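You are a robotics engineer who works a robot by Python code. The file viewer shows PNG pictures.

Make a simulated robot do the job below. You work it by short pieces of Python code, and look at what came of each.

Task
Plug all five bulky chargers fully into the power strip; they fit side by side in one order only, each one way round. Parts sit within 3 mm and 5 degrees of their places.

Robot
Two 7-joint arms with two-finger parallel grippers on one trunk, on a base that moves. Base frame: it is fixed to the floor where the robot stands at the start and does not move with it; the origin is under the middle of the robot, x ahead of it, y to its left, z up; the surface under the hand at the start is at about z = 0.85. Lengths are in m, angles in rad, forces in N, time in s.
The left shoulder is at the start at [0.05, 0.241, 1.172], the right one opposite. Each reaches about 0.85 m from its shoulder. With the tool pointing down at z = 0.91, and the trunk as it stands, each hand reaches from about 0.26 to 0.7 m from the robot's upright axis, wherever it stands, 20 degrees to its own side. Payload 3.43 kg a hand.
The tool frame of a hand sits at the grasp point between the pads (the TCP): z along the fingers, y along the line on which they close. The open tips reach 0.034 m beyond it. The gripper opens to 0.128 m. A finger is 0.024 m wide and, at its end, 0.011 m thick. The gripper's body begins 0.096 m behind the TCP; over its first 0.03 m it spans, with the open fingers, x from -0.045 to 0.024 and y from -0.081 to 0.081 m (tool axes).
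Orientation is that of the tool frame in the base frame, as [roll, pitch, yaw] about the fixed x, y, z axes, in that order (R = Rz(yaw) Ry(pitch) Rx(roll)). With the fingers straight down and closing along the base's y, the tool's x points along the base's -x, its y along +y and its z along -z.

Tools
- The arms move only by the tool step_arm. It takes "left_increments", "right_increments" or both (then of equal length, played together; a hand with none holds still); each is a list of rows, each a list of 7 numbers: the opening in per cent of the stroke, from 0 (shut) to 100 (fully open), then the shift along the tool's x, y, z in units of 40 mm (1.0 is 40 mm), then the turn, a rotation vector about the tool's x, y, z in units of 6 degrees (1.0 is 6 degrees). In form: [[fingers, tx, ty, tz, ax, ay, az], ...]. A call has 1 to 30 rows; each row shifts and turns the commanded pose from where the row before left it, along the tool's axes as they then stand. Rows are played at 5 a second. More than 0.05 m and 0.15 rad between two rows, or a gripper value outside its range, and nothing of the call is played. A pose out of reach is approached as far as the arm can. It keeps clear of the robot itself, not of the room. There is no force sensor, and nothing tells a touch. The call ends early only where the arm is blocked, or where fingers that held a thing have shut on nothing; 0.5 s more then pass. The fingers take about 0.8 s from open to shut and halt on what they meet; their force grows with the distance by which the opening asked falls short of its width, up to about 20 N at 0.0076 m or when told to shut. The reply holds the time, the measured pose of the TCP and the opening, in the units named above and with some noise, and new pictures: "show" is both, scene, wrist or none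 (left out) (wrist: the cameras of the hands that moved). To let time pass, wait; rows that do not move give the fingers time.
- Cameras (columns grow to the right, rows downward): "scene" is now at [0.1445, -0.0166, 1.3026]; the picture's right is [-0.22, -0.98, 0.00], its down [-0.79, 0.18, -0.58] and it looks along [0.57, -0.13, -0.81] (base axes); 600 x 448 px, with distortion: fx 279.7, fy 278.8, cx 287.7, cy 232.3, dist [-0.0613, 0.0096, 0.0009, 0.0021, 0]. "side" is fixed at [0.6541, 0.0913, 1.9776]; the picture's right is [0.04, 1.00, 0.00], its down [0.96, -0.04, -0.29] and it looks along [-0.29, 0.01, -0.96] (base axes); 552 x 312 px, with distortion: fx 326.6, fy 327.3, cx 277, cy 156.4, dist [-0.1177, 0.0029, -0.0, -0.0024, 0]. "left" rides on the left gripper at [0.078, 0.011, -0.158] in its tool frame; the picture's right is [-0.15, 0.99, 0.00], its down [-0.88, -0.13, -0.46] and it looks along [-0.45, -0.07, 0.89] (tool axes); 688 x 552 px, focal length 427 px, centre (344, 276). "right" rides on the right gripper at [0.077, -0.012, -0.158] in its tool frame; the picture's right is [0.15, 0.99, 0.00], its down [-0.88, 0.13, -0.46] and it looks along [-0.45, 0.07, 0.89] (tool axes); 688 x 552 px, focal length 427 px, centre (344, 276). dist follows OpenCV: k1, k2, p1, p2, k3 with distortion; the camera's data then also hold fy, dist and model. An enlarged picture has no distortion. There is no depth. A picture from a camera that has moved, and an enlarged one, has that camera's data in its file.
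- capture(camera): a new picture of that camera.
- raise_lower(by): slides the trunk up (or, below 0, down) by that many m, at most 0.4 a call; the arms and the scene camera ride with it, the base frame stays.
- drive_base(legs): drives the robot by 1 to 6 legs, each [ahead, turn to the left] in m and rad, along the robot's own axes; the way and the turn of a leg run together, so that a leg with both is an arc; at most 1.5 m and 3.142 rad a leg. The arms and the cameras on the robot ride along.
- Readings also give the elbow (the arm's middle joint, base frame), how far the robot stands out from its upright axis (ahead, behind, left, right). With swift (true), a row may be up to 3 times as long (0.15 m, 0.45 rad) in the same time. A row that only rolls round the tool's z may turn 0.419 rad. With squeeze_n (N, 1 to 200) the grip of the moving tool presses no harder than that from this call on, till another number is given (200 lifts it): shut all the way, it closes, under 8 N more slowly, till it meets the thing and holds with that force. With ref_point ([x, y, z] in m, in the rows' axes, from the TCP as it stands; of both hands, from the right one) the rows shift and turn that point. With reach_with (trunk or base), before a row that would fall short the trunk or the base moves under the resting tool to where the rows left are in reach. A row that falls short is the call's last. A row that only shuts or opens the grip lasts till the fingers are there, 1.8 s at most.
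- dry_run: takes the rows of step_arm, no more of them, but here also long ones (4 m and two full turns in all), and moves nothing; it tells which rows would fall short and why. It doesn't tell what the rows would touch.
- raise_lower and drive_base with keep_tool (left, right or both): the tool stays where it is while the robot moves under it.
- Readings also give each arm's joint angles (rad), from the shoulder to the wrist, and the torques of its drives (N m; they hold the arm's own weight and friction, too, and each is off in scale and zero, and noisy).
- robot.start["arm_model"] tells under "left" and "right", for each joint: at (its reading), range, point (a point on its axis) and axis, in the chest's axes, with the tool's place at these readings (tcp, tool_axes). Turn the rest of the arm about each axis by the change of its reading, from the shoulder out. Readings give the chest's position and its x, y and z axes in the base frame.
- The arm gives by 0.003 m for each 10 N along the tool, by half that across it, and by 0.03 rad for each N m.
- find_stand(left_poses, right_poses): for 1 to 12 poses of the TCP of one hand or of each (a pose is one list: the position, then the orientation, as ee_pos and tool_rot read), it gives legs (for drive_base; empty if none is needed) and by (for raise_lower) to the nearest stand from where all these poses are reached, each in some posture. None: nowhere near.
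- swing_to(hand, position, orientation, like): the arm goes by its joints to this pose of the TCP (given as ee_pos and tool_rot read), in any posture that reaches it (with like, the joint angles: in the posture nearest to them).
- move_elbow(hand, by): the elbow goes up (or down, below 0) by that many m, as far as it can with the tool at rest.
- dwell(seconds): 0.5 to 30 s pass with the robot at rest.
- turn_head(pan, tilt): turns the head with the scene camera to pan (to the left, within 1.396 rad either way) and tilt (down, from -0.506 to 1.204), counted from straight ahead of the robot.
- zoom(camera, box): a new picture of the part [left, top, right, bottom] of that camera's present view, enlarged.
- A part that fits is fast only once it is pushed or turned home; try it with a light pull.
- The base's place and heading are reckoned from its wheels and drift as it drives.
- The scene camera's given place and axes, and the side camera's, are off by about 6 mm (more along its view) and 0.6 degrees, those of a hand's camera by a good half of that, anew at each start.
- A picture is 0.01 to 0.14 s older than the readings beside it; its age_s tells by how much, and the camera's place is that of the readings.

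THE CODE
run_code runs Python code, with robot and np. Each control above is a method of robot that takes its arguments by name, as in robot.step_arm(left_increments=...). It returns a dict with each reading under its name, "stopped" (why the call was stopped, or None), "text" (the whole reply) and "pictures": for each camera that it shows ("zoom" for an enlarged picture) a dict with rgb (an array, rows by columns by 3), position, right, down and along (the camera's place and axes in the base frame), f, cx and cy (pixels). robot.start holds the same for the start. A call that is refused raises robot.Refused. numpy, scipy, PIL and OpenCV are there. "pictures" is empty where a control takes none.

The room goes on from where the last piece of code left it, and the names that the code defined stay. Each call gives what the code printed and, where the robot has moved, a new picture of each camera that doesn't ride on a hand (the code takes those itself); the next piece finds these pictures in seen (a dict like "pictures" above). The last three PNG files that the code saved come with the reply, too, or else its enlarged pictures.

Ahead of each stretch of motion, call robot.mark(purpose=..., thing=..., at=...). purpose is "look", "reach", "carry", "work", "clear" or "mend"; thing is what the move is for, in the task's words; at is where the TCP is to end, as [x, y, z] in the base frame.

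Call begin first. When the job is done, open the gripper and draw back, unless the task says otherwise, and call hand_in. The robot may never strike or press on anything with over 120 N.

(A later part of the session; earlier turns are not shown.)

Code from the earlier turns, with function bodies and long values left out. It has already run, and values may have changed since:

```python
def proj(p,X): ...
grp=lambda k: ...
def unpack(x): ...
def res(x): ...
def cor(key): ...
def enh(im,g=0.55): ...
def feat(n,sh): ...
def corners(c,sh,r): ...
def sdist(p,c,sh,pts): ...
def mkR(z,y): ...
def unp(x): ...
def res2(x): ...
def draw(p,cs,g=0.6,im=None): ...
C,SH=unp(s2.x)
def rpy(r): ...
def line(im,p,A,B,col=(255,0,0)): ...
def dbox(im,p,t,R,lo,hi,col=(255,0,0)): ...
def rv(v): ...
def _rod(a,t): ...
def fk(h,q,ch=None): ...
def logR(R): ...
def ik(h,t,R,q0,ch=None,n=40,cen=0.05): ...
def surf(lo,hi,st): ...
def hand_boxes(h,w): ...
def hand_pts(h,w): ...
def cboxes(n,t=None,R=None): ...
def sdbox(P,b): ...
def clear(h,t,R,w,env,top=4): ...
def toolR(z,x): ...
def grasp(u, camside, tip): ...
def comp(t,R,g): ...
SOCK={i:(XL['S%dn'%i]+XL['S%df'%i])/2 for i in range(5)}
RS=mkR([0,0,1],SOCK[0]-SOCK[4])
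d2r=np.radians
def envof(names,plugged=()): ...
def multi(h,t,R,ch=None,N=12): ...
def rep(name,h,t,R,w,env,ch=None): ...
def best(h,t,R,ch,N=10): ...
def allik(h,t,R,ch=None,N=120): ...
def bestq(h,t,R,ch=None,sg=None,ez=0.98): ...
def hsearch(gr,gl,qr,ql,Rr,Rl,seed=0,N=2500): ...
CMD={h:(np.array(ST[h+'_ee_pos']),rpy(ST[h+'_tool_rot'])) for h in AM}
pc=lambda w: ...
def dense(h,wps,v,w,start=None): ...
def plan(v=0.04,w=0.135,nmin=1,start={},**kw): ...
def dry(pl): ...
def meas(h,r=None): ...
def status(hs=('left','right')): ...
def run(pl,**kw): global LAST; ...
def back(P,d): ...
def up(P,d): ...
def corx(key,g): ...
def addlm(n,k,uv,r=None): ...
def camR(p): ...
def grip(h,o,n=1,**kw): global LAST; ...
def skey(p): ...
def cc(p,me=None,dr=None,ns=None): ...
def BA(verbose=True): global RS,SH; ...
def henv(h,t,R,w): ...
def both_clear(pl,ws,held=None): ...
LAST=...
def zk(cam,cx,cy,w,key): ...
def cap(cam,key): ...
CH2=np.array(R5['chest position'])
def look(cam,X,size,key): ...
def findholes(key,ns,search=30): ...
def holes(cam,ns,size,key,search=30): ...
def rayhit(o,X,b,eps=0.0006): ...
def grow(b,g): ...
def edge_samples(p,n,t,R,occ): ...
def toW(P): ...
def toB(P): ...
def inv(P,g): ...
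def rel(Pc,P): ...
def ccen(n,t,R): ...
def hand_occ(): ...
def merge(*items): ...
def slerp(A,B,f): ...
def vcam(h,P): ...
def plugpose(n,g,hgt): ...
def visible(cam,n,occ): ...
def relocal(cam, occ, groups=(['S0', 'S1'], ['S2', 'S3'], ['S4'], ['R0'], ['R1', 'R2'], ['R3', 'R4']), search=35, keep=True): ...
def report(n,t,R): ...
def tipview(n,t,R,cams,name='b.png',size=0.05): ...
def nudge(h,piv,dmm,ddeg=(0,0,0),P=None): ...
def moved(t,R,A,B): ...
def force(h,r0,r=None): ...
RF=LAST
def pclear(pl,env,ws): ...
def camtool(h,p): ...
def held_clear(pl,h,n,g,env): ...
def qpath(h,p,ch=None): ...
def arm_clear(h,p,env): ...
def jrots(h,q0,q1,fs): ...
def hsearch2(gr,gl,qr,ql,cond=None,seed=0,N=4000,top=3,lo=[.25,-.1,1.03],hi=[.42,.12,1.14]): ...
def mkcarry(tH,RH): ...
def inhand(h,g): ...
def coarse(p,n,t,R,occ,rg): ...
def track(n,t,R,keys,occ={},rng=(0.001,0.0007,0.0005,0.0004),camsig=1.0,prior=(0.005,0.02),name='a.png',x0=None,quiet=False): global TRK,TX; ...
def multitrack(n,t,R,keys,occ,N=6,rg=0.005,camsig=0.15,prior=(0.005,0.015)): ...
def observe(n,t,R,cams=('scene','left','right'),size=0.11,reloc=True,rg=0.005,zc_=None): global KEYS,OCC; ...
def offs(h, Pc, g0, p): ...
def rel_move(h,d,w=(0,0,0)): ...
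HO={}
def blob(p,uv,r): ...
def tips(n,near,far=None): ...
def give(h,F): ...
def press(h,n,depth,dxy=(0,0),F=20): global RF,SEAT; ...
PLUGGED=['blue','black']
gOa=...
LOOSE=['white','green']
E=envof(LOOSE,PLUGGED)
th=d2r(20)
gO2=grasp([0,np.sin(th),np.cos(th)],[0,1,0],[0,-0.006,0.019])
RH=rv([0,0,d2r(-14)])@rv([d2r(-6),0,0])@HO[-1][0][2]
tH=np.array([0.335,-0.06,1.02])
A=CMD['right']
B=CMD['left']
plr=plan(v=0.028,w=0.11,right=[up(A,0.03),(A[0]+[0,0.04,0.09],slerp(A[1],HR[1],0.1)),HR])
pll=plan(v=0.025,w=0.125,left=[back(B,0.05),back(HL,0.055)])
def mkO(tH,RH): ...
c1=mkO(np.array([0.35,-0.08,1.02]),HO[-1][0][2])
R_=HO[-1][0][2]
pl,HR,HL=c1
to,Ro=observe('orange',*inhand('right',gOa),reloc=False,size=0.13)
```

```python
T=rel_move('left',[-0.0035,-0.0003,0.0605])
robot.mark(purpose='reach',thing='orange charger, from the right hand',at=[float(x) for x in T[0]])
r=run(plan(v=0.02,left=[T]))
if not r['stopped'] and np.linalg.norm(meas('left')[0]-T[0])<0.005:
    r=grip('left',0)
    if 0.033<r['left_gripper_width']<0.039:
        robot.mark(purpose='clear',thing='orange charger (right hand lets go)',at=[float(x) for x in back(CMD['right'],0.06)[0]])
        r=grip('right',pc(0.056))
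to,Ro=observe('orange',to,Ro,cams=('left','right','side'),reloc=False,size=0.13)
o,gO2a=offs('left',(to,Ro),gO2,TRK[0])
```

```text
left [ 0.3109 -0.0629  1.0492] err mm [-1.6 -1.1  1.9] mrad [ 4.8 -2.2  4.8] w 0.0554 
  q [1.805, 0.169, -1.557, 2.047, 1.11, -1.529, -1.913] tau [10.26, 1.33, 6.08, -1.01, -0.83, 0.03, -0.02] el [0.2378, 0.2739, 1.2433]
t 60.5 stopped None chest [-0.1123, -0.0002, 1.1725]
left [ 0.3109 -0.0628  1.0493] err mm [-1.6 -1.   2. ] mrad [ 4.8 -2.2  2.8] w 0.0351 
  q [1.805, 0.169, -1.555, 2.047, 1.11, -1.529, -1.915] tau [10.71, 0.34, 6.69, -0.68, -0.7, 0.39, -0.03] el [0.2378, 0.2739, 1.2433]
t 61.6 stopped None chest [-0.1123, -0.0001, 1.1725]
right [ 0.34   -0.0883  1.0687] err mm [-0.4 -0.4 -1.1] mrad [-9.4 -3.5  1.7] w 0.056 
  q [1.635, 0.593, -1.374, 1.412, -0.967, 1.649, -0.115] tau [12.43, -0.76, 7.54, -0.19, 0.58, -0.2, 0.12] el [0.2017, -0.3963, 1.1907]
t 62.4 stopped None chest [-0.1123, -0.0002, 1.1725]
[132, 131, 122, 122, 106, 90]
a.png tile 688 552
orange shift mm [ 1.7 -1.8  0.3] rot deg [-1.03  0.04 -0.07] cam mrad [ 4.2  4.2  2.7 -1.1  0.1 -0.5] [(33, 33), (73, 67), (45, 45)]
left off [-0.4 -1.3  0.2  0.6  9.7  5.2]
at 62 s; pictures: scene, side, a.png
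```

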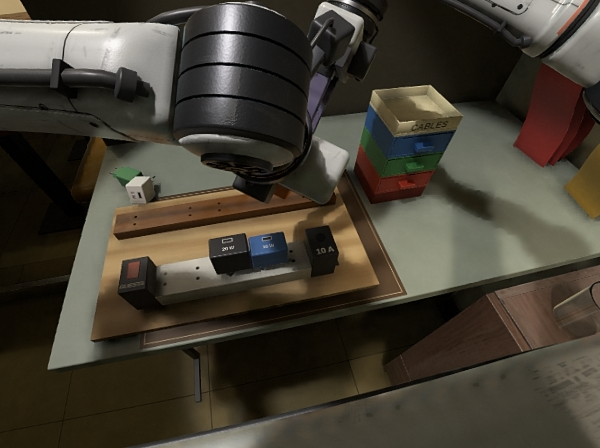

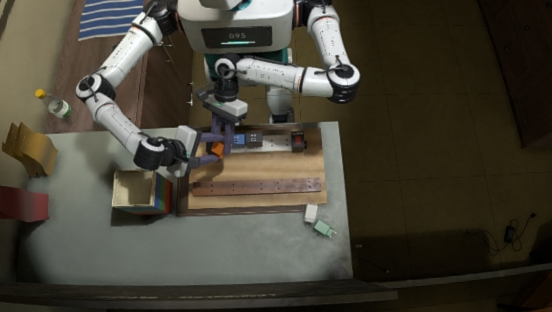

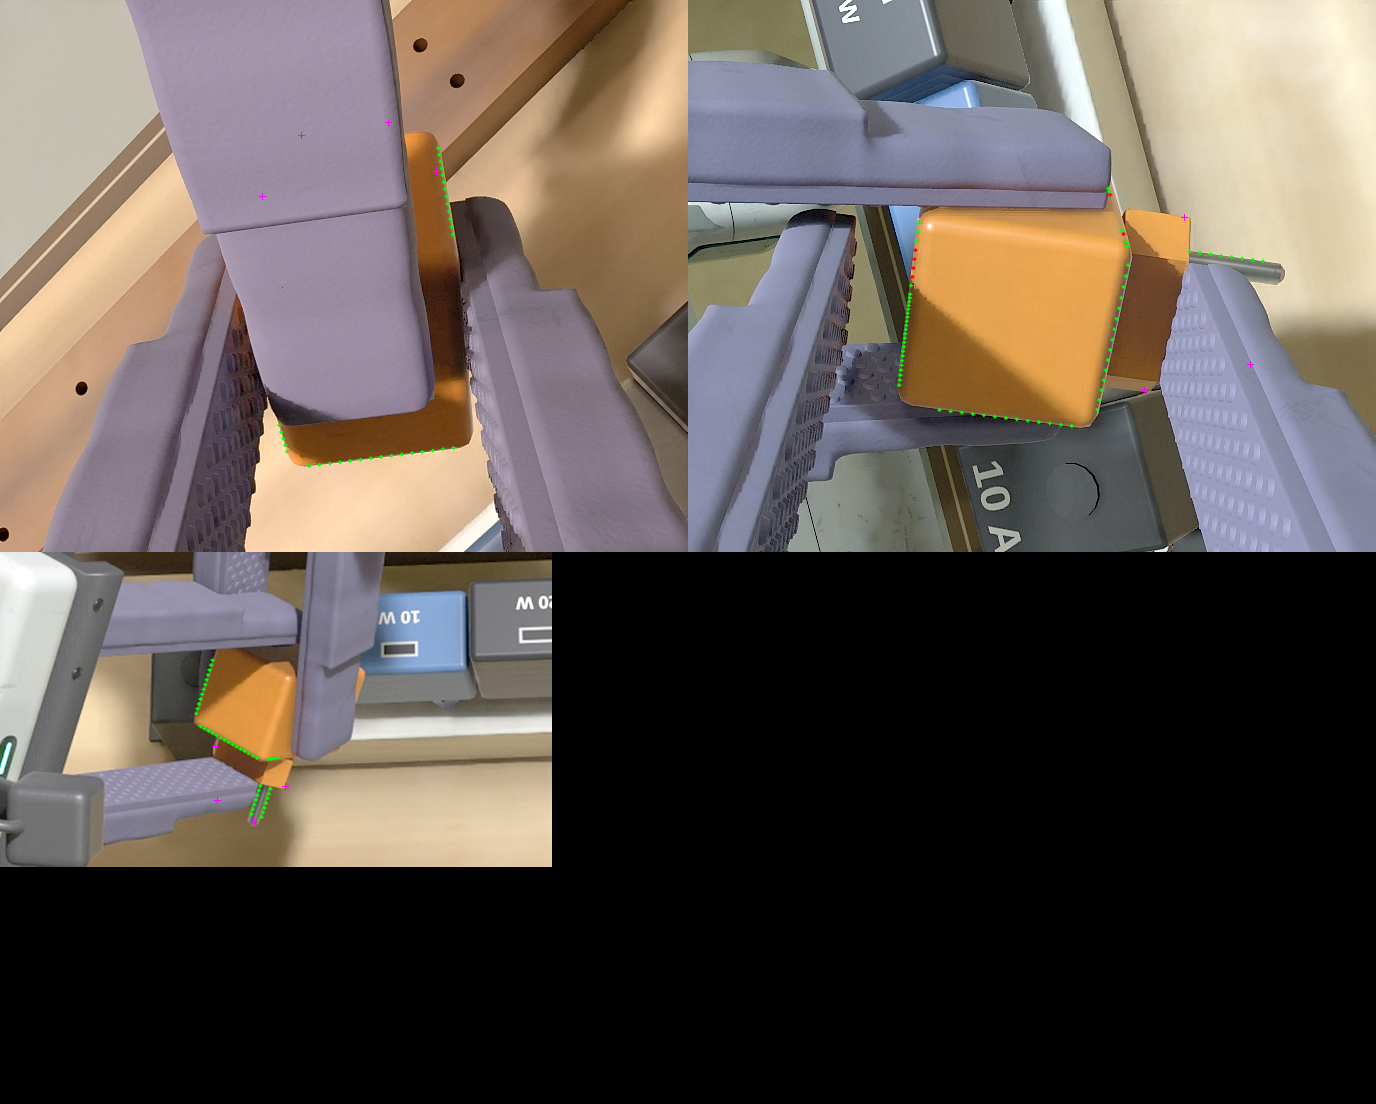

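```python
A=CMD['right']; B=CMD['left']
WR=up(back(A,0.04),[0.02,-0.05,0.0]); vc=vcam('right',WR); print(WR[0],vc['position'],proj(vc,np.array([SOCK[i] for i in range(5)])),bestq('right',*WR,CH2,1,1.1))
gO2m=(gO2[0],gO2[1]@rv([0,0.004,0]))
PP1=up(plugpose('orange',gO2m,0.006),[0.001,0.0055,0])
plr=plan(v=0.02,right=[back(A,0.035),WR]); pll=plan(v=0.03,w=0.14,left=[(B[0]+[-0.005,0.04,-0.005],slerp(B[1],PP1[1],0.15)),(PP1[0]+[0,0.012,0.05],slerp(B[1],PP1[1],0.96)),up(PP1,[0,0.004,0.025]),PP1])
pl=merge((plr,0),(pll,2))
pclear(pl,E,dict(left=.036,right=.056)); both_clear(pl,dict(left=.036,right=.056),('left','orange',gO2m)); held_clear(pl,'left','orange',gO2m,E); r=dry(pl)
```

```text
[ 0.3736 -0.1566  1.1026] [ 0.4599 -0.166   1.2572] [[276.2278 -19.3429]
 [289.7347  31.8821]
 [303.3621  83.5355]
 [317.0973 135.6061]
 [330.9184 188.1687]] (array([ 2.1 ,  0.56, -2.11,  1.19, -0.47,  1.6 , -0.55]), 0.4, array([ 0.18, -0.39,  1.3 ]))
right [(80.5, 'fin+', 'box', 6), (80.5, 'fin+', 'box', 7), (80.5, 'fin+', 'box', 8), (80.5, 'fin+', 'box', 9)]
left [(20.3, 'tip+', 'black', 21), (21.7, 'tip-', 'black', 20), (33.4, 'tip+', 'black', 19), (34.0, 'tip-', 'black', 9)]
hands [(5.1, 'fin-', 'r_tip-', 0), (5.8, 'fin-', 'r_tip-', 1), (7.2, 'tip+', 'orange', 0), (13.0, 'tip+', 'orange', 1)]
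held [(4.4, 'strip', 21), (7.6, 'black', 20), (15.7, 'black', 19), (18.1, 'black', 10), (18.4, 'black', 9)]
22 rows: every row is in reach
at 62 s; pictures: scene, side
```

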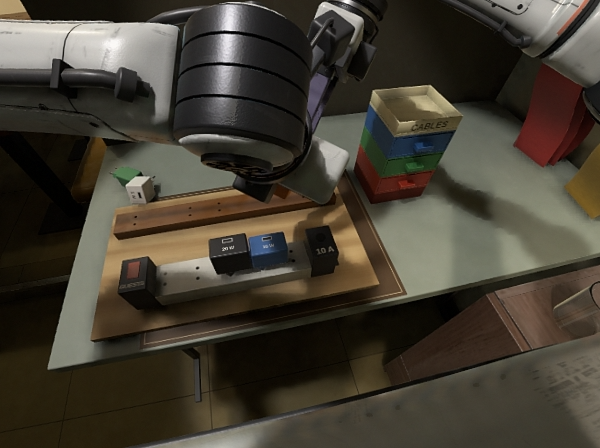

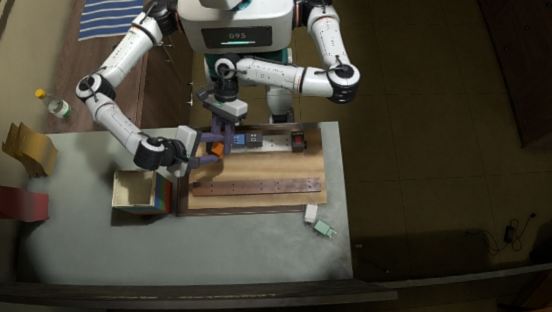

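```python
robot.mark(purpose='carry',thing='orange charger',at=[float(x) for x in PP1[0]])
r=run(pl); C['orange']['d']=0.0355
to,Ro=observe('orange',*inhand('left',gO2a),cams=('scene','left','right'),size=0.12); tipview('orange',to,Ro,['scene','left'])
```

```text
right [ 0.3732 -0.1556  1.103 ] err mm [-0.4  1.   0.4] mrad [-6.1 -2.2  3.4] w 0.056 
  q [1.688, 0.618, -1.347, 1.185, -0.962, 1.841, -0.278] tau [12.8, -0.62, 6.6, -0.16, 0.51, -0.11, 0.12] el [0.2005, -0.4045, 1.2076]
left [0.2683 0.0985 0.9779] err mm [-1.6 -1.3  1.4] mrad [ 9.1 -2.4 -2.7] w 0.0351 
  q [1.422, 0.81, -1.299, 2.096, 1.663, -1.438, -0.3] tau [10.93, 0.8, 6.23, 0.29, 0.13, 0.31, -0.03] el [0.1618, 0.4521, 1.1467]
t 67.6 stopped None chest [-0.1123, -0.0002, 1.1721]
scene reloc [-0.1  0.2 -0.   0.5  0.2  0.2] 9 of 9 ['S4n', 'R1n', 'R1f', 'R2n', 'R2f', 'R3n', 'R3f', 'R4n', 'R4f'] rms 0.08
left reloc [-0.3 -0.9 -1.  -0.4  0.1 -0.3] 8 of 8 ['R1n', 'R1f', 'R2n', 'R2f', 'R3n', 'R3f', 'R4n', 'R4f'] rms 0.07
right reloc [-0.5  0.2  0.7 -1.5 -1.8 -0.9] 6 of 6 ['S4n', 'S4f', 'R3n', 'R3f', 'R4n', 'R4f'] rms 0.44
[107, 107, 107, 107, 74, 64]
a.png tile 688 552
orange shift mm [0.1 3.1 1.8] rot deg [ 0.94 -0.21 -0.07] cam mrad [ 0.  -0.  -0.  -0.  -0.  -0.1] [(38, 38), (59, 59), (30, 29)]
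tips mm [0.49 6.32 9.19] [0.43 6.3  9.16] root [ 0.41  6.   28.35] tilt deg [ 0.92 -0.15  0.01]
b.png tile 688 552
at 68 s; pictures: scene, side, a.png, b.png
```

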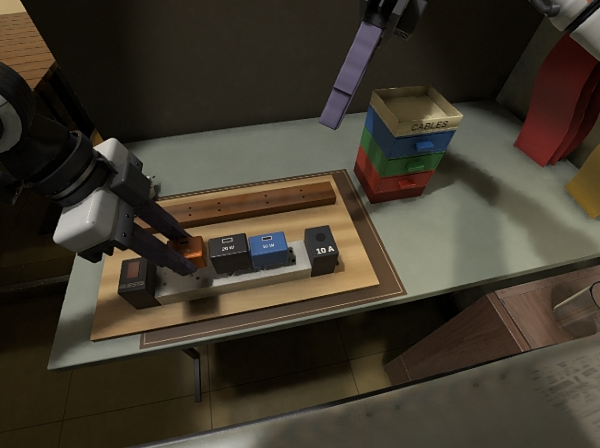

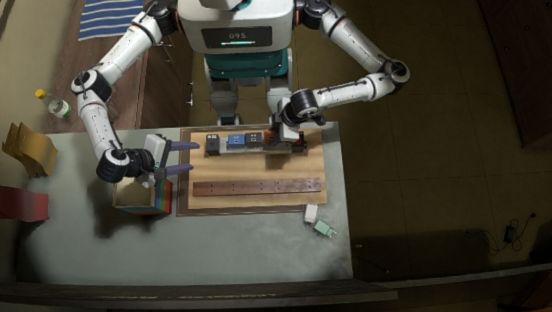

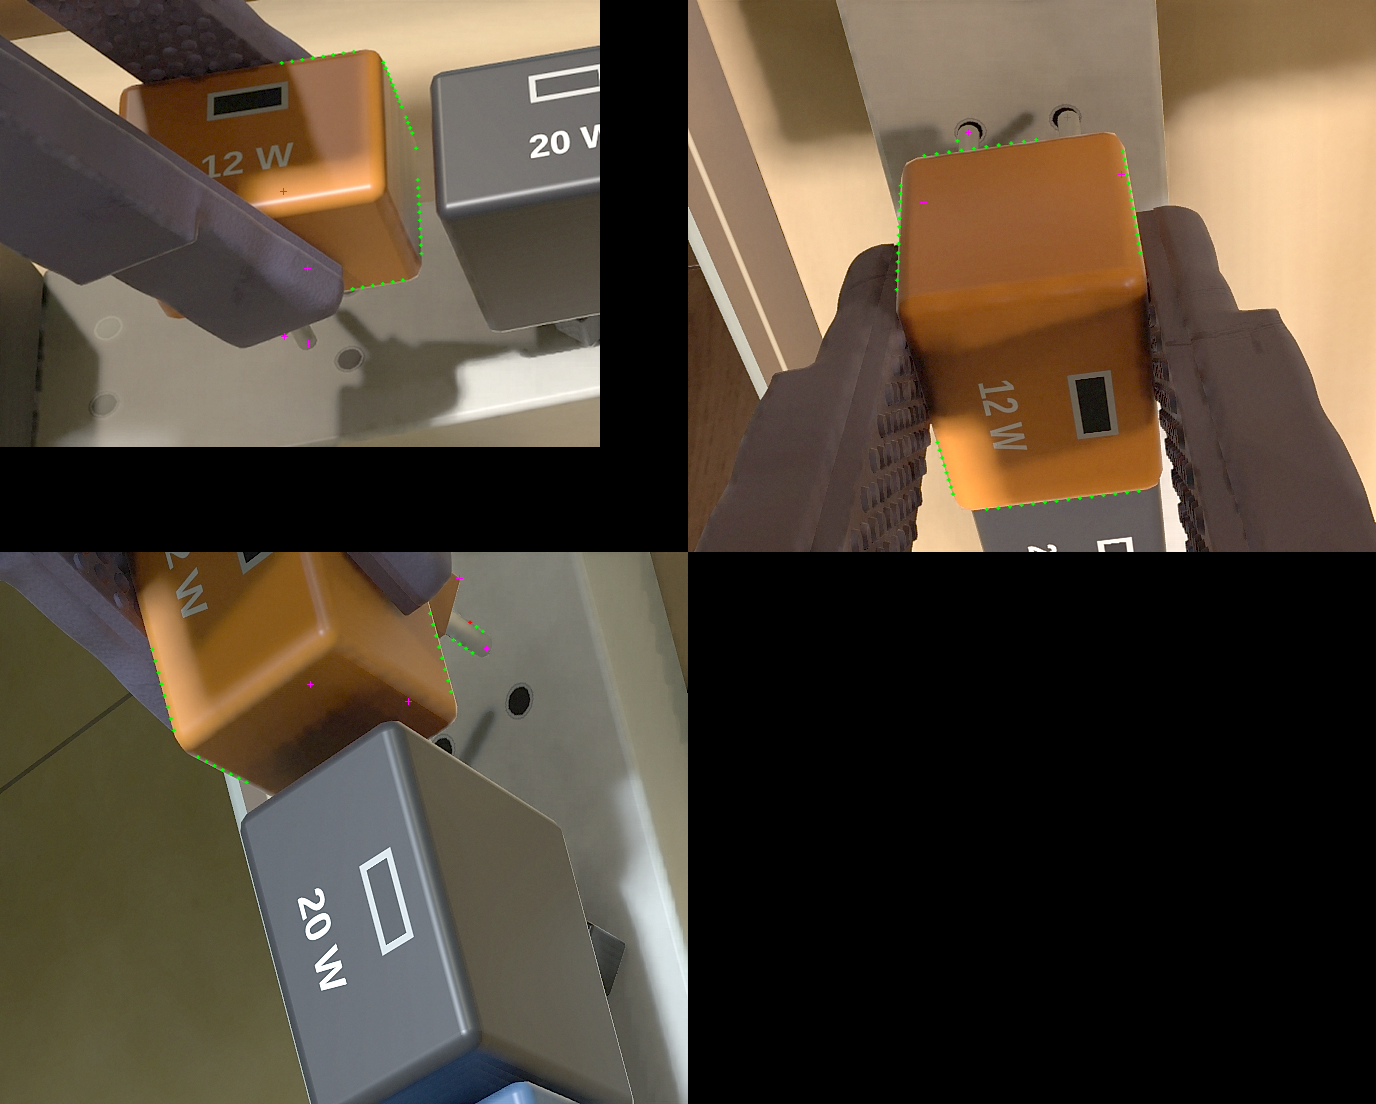

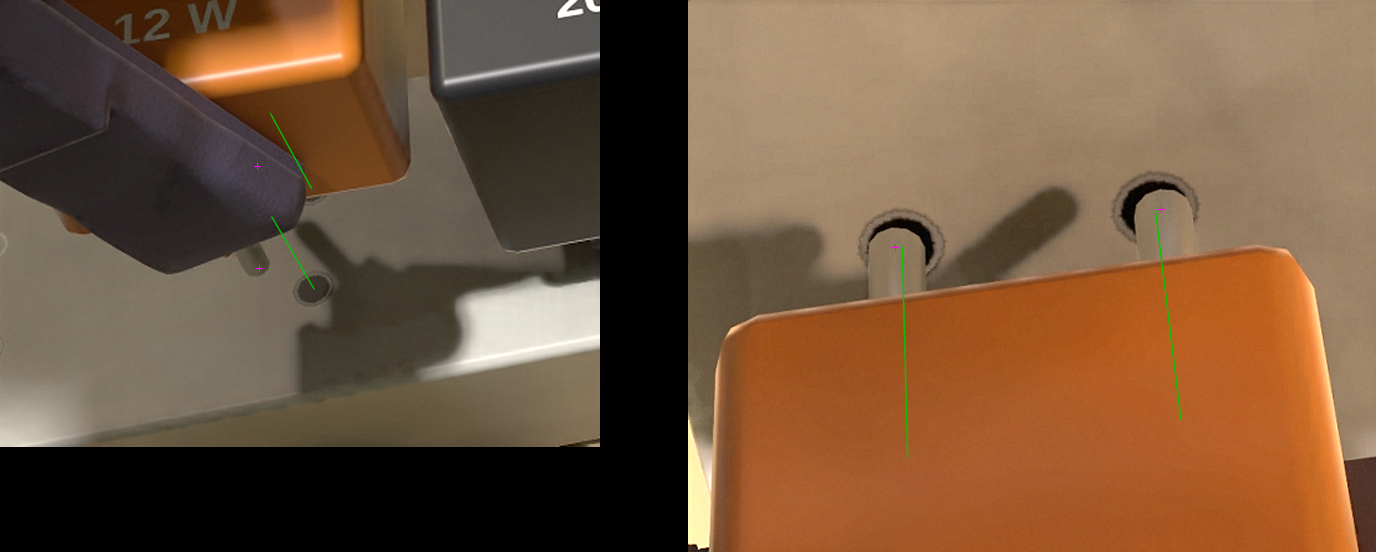

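```python
A=CMD['left']; T=nudge('left',to+Ro@[0,0,-.019],[-0.55,-6.3,-7.4],[-0.9,0.1,0])
r=run(plan(v=0.008,left=[T],nmin=2))
to,Ro=observe('orange',*moved(to,Ro,A,T),size=0.12,rg=0.002); tipview('orange',to,Ro,['scene','left','right'])
```

```text
left [0.2691 0.0944 0.9716] err mm [-0.3 -0.2  2.6] mrad [ 2.8 -8.9 -3.8] w 0.0351 
  q [1.401, 0.813, -1.302, 2.103, 1.644, -1.41, -0.302] tau [10.11, 0.15, 6.05, 0.28, 0.0, 0.47, -0.04] el [0.1631, 0.4548, 1.1379]
t 68.5 stopped None chest [-0.1124, -0.0, 1.1721]
scene reloc [-0.1  0.3  0.1  0.5  0.4 -0.2] 9 of 9 ['S4n', 'R1n', 'R1f', 'R2n', 'R2f', 'R3n', 'R3f', 'R4n', 'R4f'] rms 0.1
left reloc [-0.  -1.5 -0.9 -0.3  0.6 -0.7] 8 of 8 ['R1n', 'R1f', 'R2n', 'R2f', 'R3n', 'R3f', 'R4n', 'R4f'] rms 0.09
right reloc [-0.5  0.2  0.6 -1.6 -1.8 -0.7] 6 of 6 ['S4n', 'S4f', 'R3n', 'R3f', 'R4n', 'R4f'] rms 0.36
[86, 84, 83, 81, 73, 70]
a.png tile 688 552
orange shift mm [0.5 1.1 1.4] rot deg [ 0.37 -0.51 -0.01] cam mrad [-0.  -0.1 -0.1 -0.   0.  -0.1] [(16, 15), (63, 59), (24, 24)]
tips mm [0.58 1.24 3.21] [0.53 1.23 3.06] root [ 0.37  1.11 22.31] tilt deg [ 0.4  -0.56  0.01]
b.png tile 688 552
at 69 s; pictures: scene, side, a.png, b.png
```

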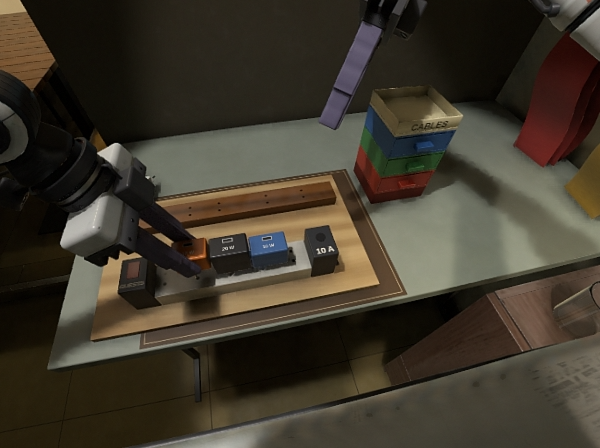

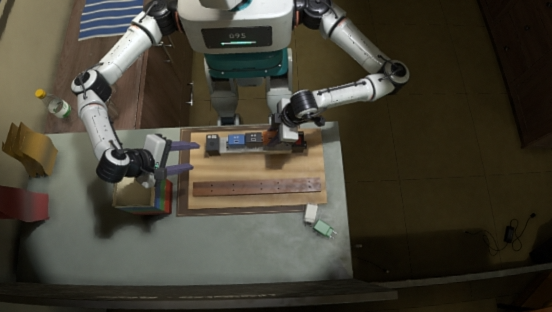

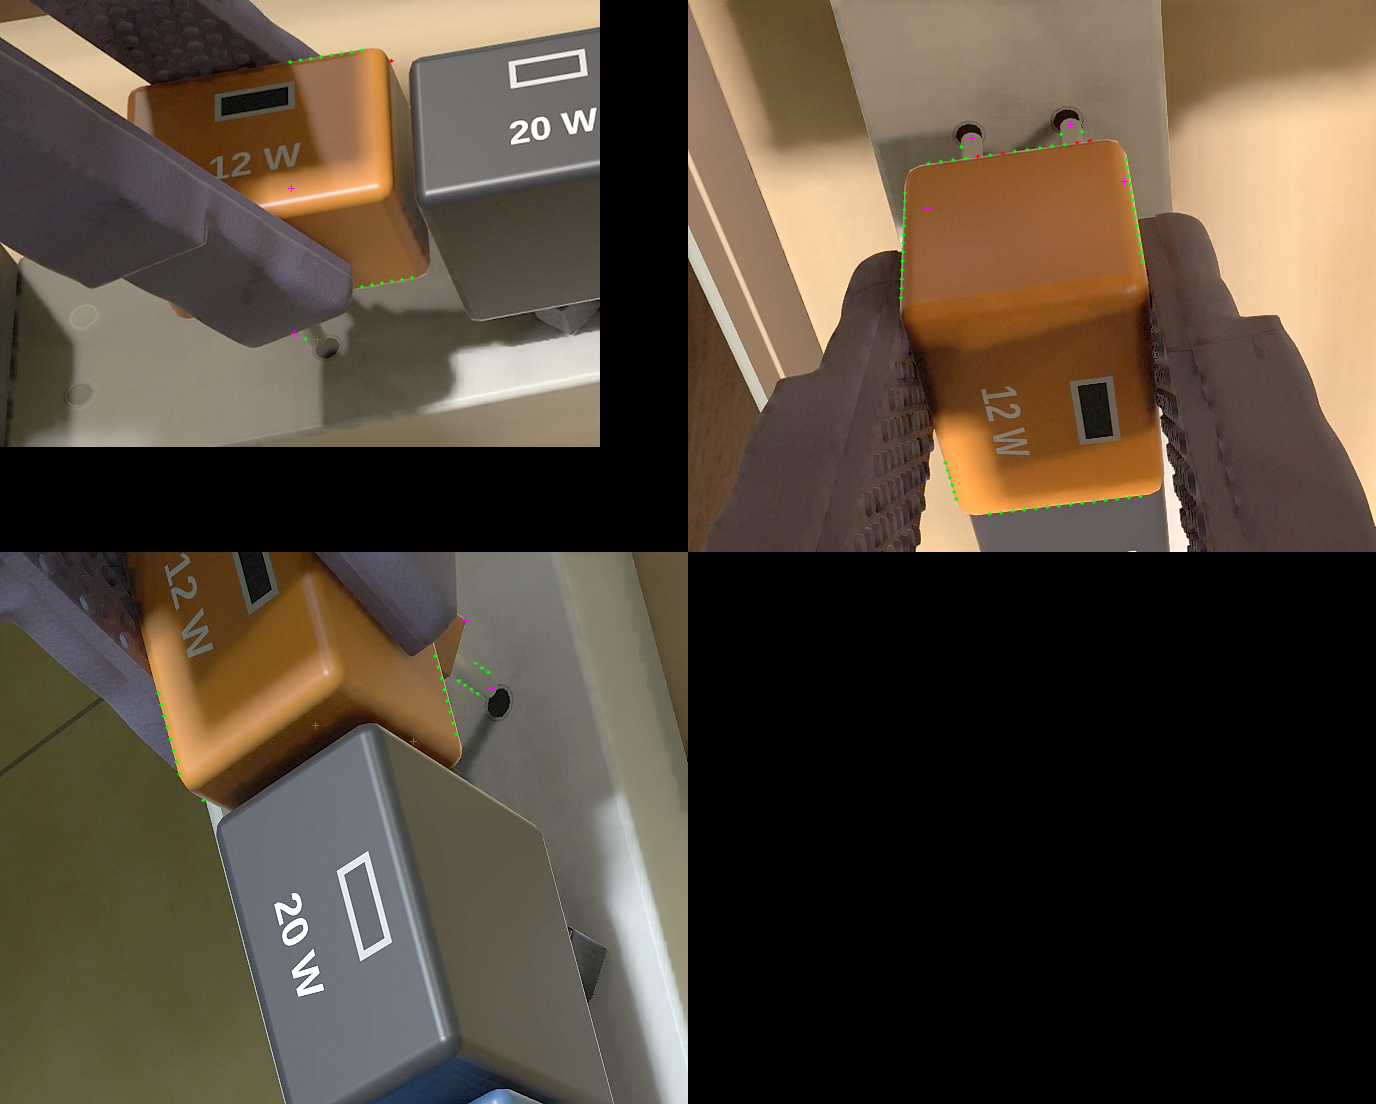

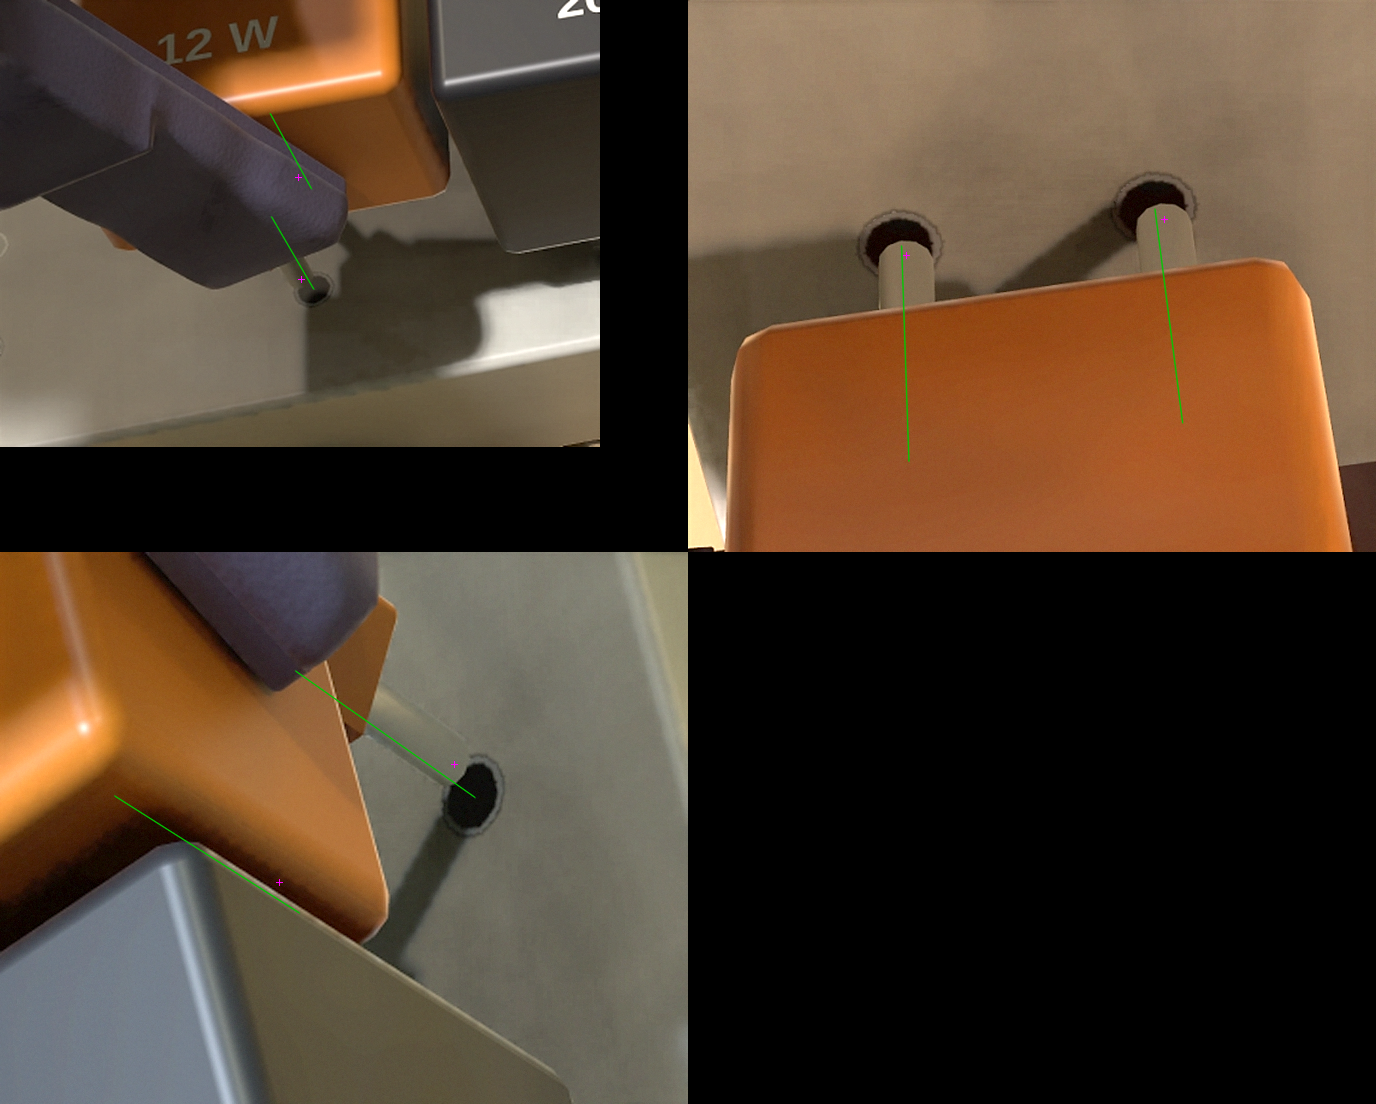

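```python
A=CMD['left']; T=nudge('left',to+Ro@[0,0,-.019],[-0.55,-1.2,-1.9],[-0.2,0.2,0])
r=run(plan(v=0.008,left=[T],nmin=2))
to,Ro=observe('orange',*moved(to,Ro,A,T),size=0.12,rg=0.002); tipview('orange',to,Ro,['scene','left','right'],name='a.png')
```

```text
left [0.2691 0.0913 0.9686] err mm [ 0.  -2.3  1.5] mrad [  6.2 -12.4  -3.8] w 0.0351 
  q [1.396, 0.808, -1.306, 2.103, 1.635, -1.407, -0.298] tau [10.21, 0.46, 6.35, 0.41, 0.05, 0.49, 0.01] el [0.1624, 0.4507, 1.1391]
t 69.2 stopped None chest [-0.1123, -0.0001, 1.1721]
scene reloc [ 0.1  0.2  0.1  0.8 -0.1 -0.3] 9 of 9 ['S4n', 'R1n', 'R1f', 'R2n', 'R2f', 'R3n', 'R3f', 'R4n', 'R4f'] rms 0.1
left reloc [ 0.3 -0.7 -1.8 -1.7  0.5  0.4] 8 of 8 ['R1n', 'R1f', 'R2n', 'R2f', 'R3n', 'R3f', 'R4n', 'R4f'] rms 0.11
right reloc [-0.7  0.3  0.9 -1.2 -1.1 -0.6] 5 of 6 ['S4f', 'R3n', 'R3f', 'R4n', 'R4f'] rms 0.11
[84, 83, 81, 81, 62, 40]
a.png tile 688 552
orange shift mm [ 0.2 -0.6 -0.6] rot deg [ 0.15 -0.28  0.26] cam mrad [-0.  -0.2 -0.1 -0.1 -0.   0. ] [(12, 9), (64, 63), (21, 21)]
tips mm [ 0.34 -0.42  0.7 ] [ 0.29 -0.51  0.52] root [ 0.1  -0.58 19.78] tilt deg [ 0.35 -0.64  0.26]
a.png tile 688 552
at 69 s; pictures: scene, side, a.png
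```

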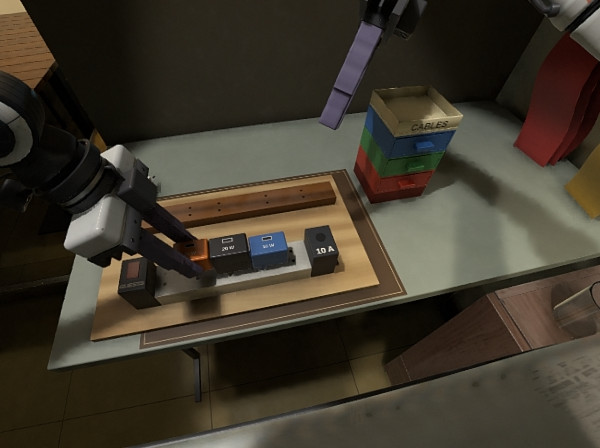

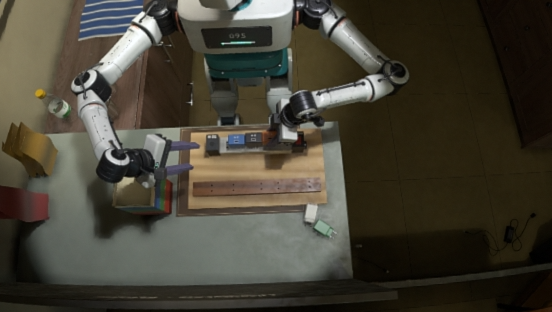

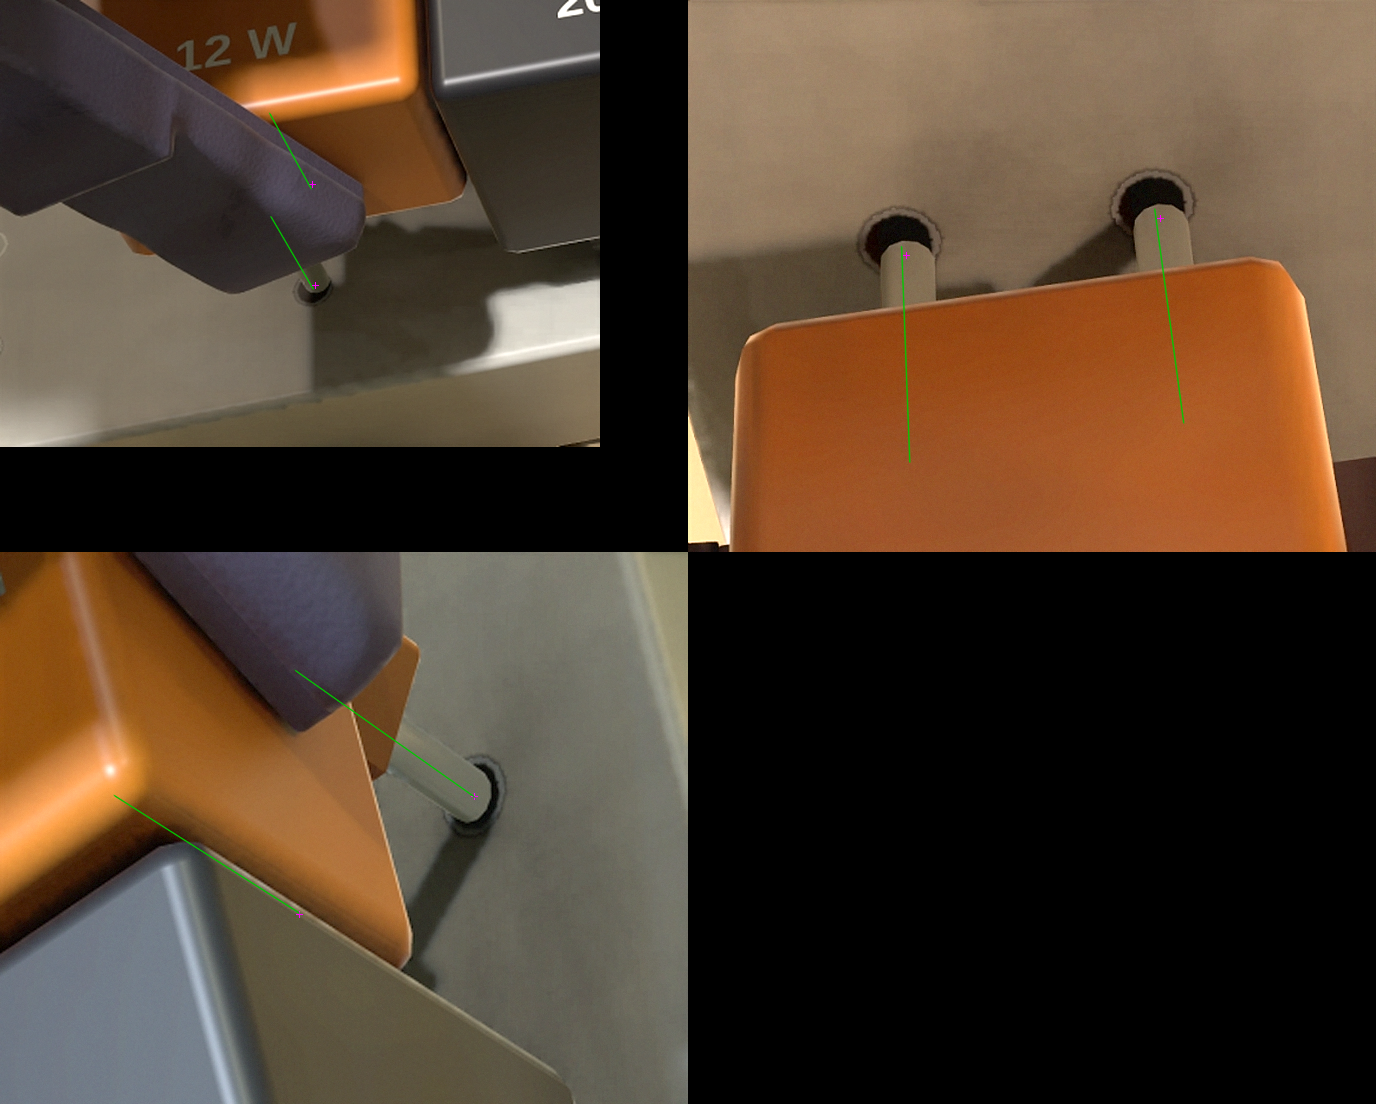

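```python
r=press('left','orange',19.9,(-0.25,0.45))
to,Ro=observe('orange',SOCK[1]+[0,0,0.0005],RS,size=0.12,rg=0.004)
```

```text
left [0.2683 0.094  0.9503] err mm [-0.5  1.   8.7] mrad [ 4.3 -7.7 -1.6] w 0.0351 
  q [1.353, 0.813, -1.325, 2.1, 1.595, -1.377, -0.316] tau [6.15, 0.0, 1.96, 0.22, -0.23, 0.22, -0.13] el [0.1582, 0.4514, 1.1249]
t 71.2 stopped None chest [-0.1134, -0.0003, 1.173]
force on world [  0.5  -2.8 -13.2] fk move mm [ -0.9   0.1 -18.6]
scene reloc [-0.   0.5  0.1  1.1  0.1 -0.1] 9 of 10 ['S4n', 'R1n', 'R1f', 'R2n', 'R2f', 'R3n', 'R3f', 'R4n', 'R4f'] rms 0.12
left reloc [-0.2 -0.5 -0.3 -2.   1.  -1.5] 6 of 6 ['R1n', 'R1f', 'R2n', 'R2f', 'R3n', 'R3f'] rms 0.1
right reloc [-0.4 -0.4  0.1 -0.1 -2.3 -0.5] 6 of 6 ['S4n', 'S4f', 'R3n', 'R3f', 'R4n', 'R4f'] rms 0.48
[65, 65, 64, 64, 64, 29]
a.png tile 688 552
orange shift mm [0.2 0.3 0.1] rot deg [ 0.39 -0.23 -0.23] cam mrad [ 0.   0.1  0.   0.   0.  -0. ] [(14, 14), (47, 47), (10, 6)]
tips mm [  0.26   0.39 -18.58] [  0.21   0.45 -18.63] root [0.16 0.29 0.57] tilt deg [ 0.39 -0.23 -0.23]
at 71 s; pictures: scene, side, a.png
```

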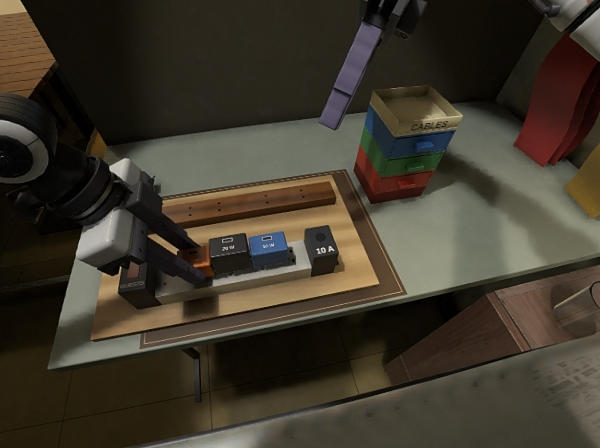

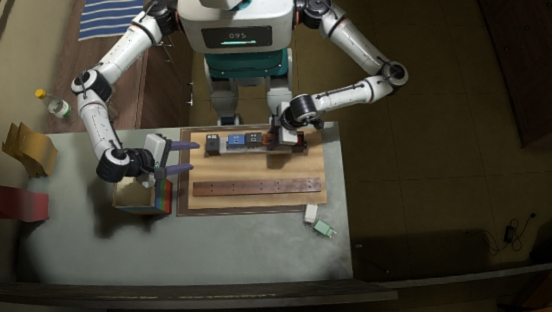

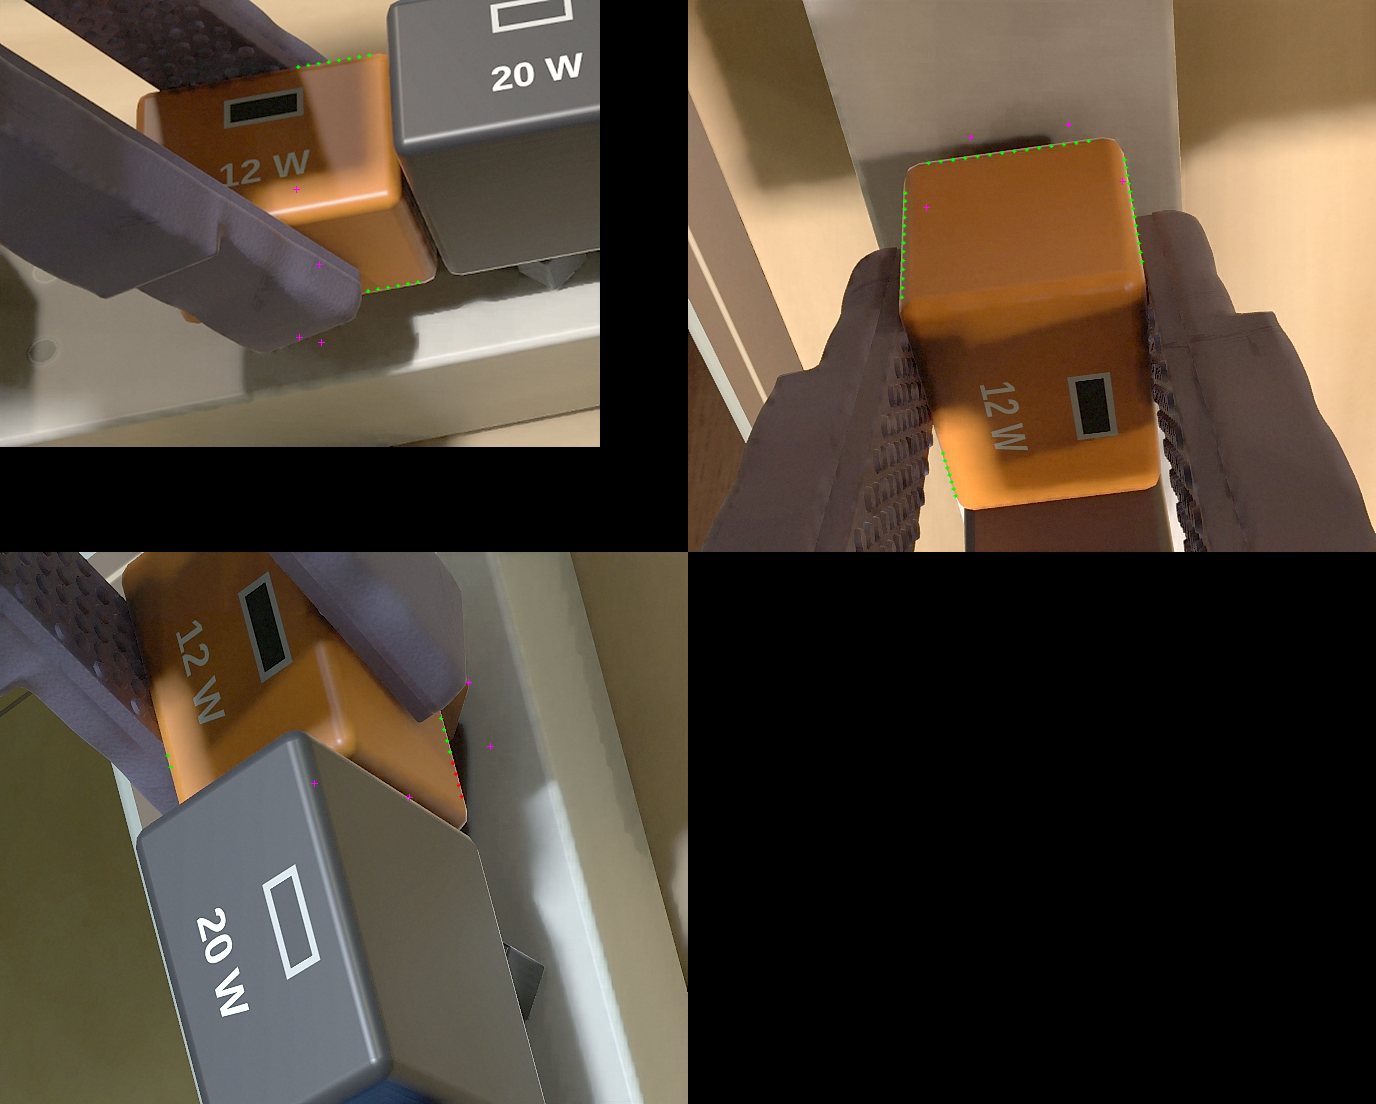

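```python
z0=to[2]
r=run(plan(v=0.006,left=[up(SEAT,give('left',4)+[0,0,0.0004])])); force('left',RF)
to,Ro=observe('orange',to,Ro,size=0.12,rg=0.003)
if abs(to[2]-z0)<0.0006:
    robot.mark(purpose='clear',thing='orange charger',at=[float(x) for x in back(CMD['left'],0.05)[0]])
    r=grip('left',pc(0.051)); PLUGGED=['blue','black','orange']
E=envof(LOOSE,PLUGGED); cw=C['white']
th=d2r(24); gW=grasp([0,np.sin(th),np.cos(th)],[0,1,0],[0,-0.008,0.029])
PW=toB(comp(cw['t'],cw['R'],gW)); print(clear('left',*toW(PW),.051,E,8)); print(clear('left',*comp(SOCK[0],RS,gW),.036,E,4))
B=CMD['left']; pre=back(PW,0.055); b1=back(B,0.045)
qa=ik('left',*b1,LAST['left_joint angles'],CH2,cen=0)[0]; qb=bestq('left',*pre,CH2,-1,1.1)[0]; print(qa,qb)
pl=plan(v=0.03,w=0.14,left=[b1,((b1[0]+pre[0])/2+[0,0,0.03],slerp(B[1],PW[1],0.55)),pre])
pclear(pl,E,dict(left=.051)); arm_clear('left',pl['left'],E); r=dry(pl)
```

```text
left [0.2684 0.0942 0.9503] err mm [-0.5 -0.   1.6] mrad [ 1.3 -5.8 -3.3] w 0.0351 
  q [1.353, 0.819, -1.323, 2.101, 1.597, -1.375, -0.318] tau [10.99, 1.94, 6.69, 0.95, -0.02, -0.16, 0.06] el [0.1599, 0.4552, 1.1265]
t 72.0 stopped None chest [-0.1133, -0.0007, 1.172]
force on world [-1.9  4.5  3.8] fk move mm [ -0.2   1.1 -18.9]
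scene reloc [ 0.   0.3 -0.1  0.6  0.1 -0.1] 9 of 10 ['S4n', 'R1n', 'R1f', 'R2n', 'R2f', 'R3n', 'R3f', 'R4n', 'R4f'] rms 0.08
left reloc [ 0.3 -0.5 -0.9 -1.   0.7 -0. ] 5 of 5 ['R1n', 'R2n', 'R2f', 'R3n', 'R3f'] rms 0.12
right reloc [-1.1 -0.6  0.2  0.3 -4.4 -0.5] 6 of 6 ['S4n', 'S4f', 'R3n', 'R3f', 'R4n', 'R4f'] rms 0.54
[63, 63, 63, 60, 57, 37]
a.png tile 688 552
orange shift mm [-0.   0.3  0.3] rot deg [ 0.24 -0.11  0.08] cam mrad [ 0.   0.  -0.   0.   0.1 -0. ] [(14, 14), (45, 45), (10, 6)]
tips mm [  0.26   0.79 -18.28] [  0.21   0.83 -18.36] root [0.12 0.6  0.85] tilt deg [ 0.63 -0.33 -0.15]
left [0.2679 0.0961 0.9509] err mm [-1.   1.9  2.2] mrad [ 1.3 -5.8 -3.3] w 0.0512 
  q [1.353, 0.824, -1.321, 2.107, 1.6, -1.375, -0.318] tau [10.43, 0.08, 5.75, 0.74, 0.1, 0.23, 0.04] el [0.1569, 0.454, 1.1287]
t 72.8 stopped None chest [-0.1133, -0.0005, 1.1722]
[(7.5, 'tip+', 'white'), (7.5, 'tip-', 'white'), (8.1, 'tip-', 'green'), (8.8, 'fin+', 'white'), (8.8, 'fin-', 'white'), (10.8, 'tip+', 'board'), (14.4, 'tip+', 'white_neck'), (14.4, 'tip-', 'white_neck')]
[(7.7, 'tip+', 'guests'), (7.8, 'tip-', 'guests'), (13.2, 'tip+', 'orange'), (13.2, 'tip-', 'orange')]
[ 1.4216  0.8621 -1.2622  2.1036  1.7109 -1.4455 -0.3343] [ 1.11  1.06 -1.28  2.05  0.7  -0.98 -2.23]
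left [(7.6, 'tip+', 'orange', 0), (7.6, 'tip+', 'orange', 1), (12.0, 'tip-', 'orange', 2), (14.6, 'tip-', 'orange', 3)]
left arm [(121.3, 'guests', 17), (127.0, 'guests', 16)] margin 0.37 err 0.0 end [ 1.45  1.07 -1.68  2.04  0.71 -0.87 -2.07] [0.1  0.5  1.15]
18 rows: every row is in reach
at 73 s; pictures: scene, side, a.png
```

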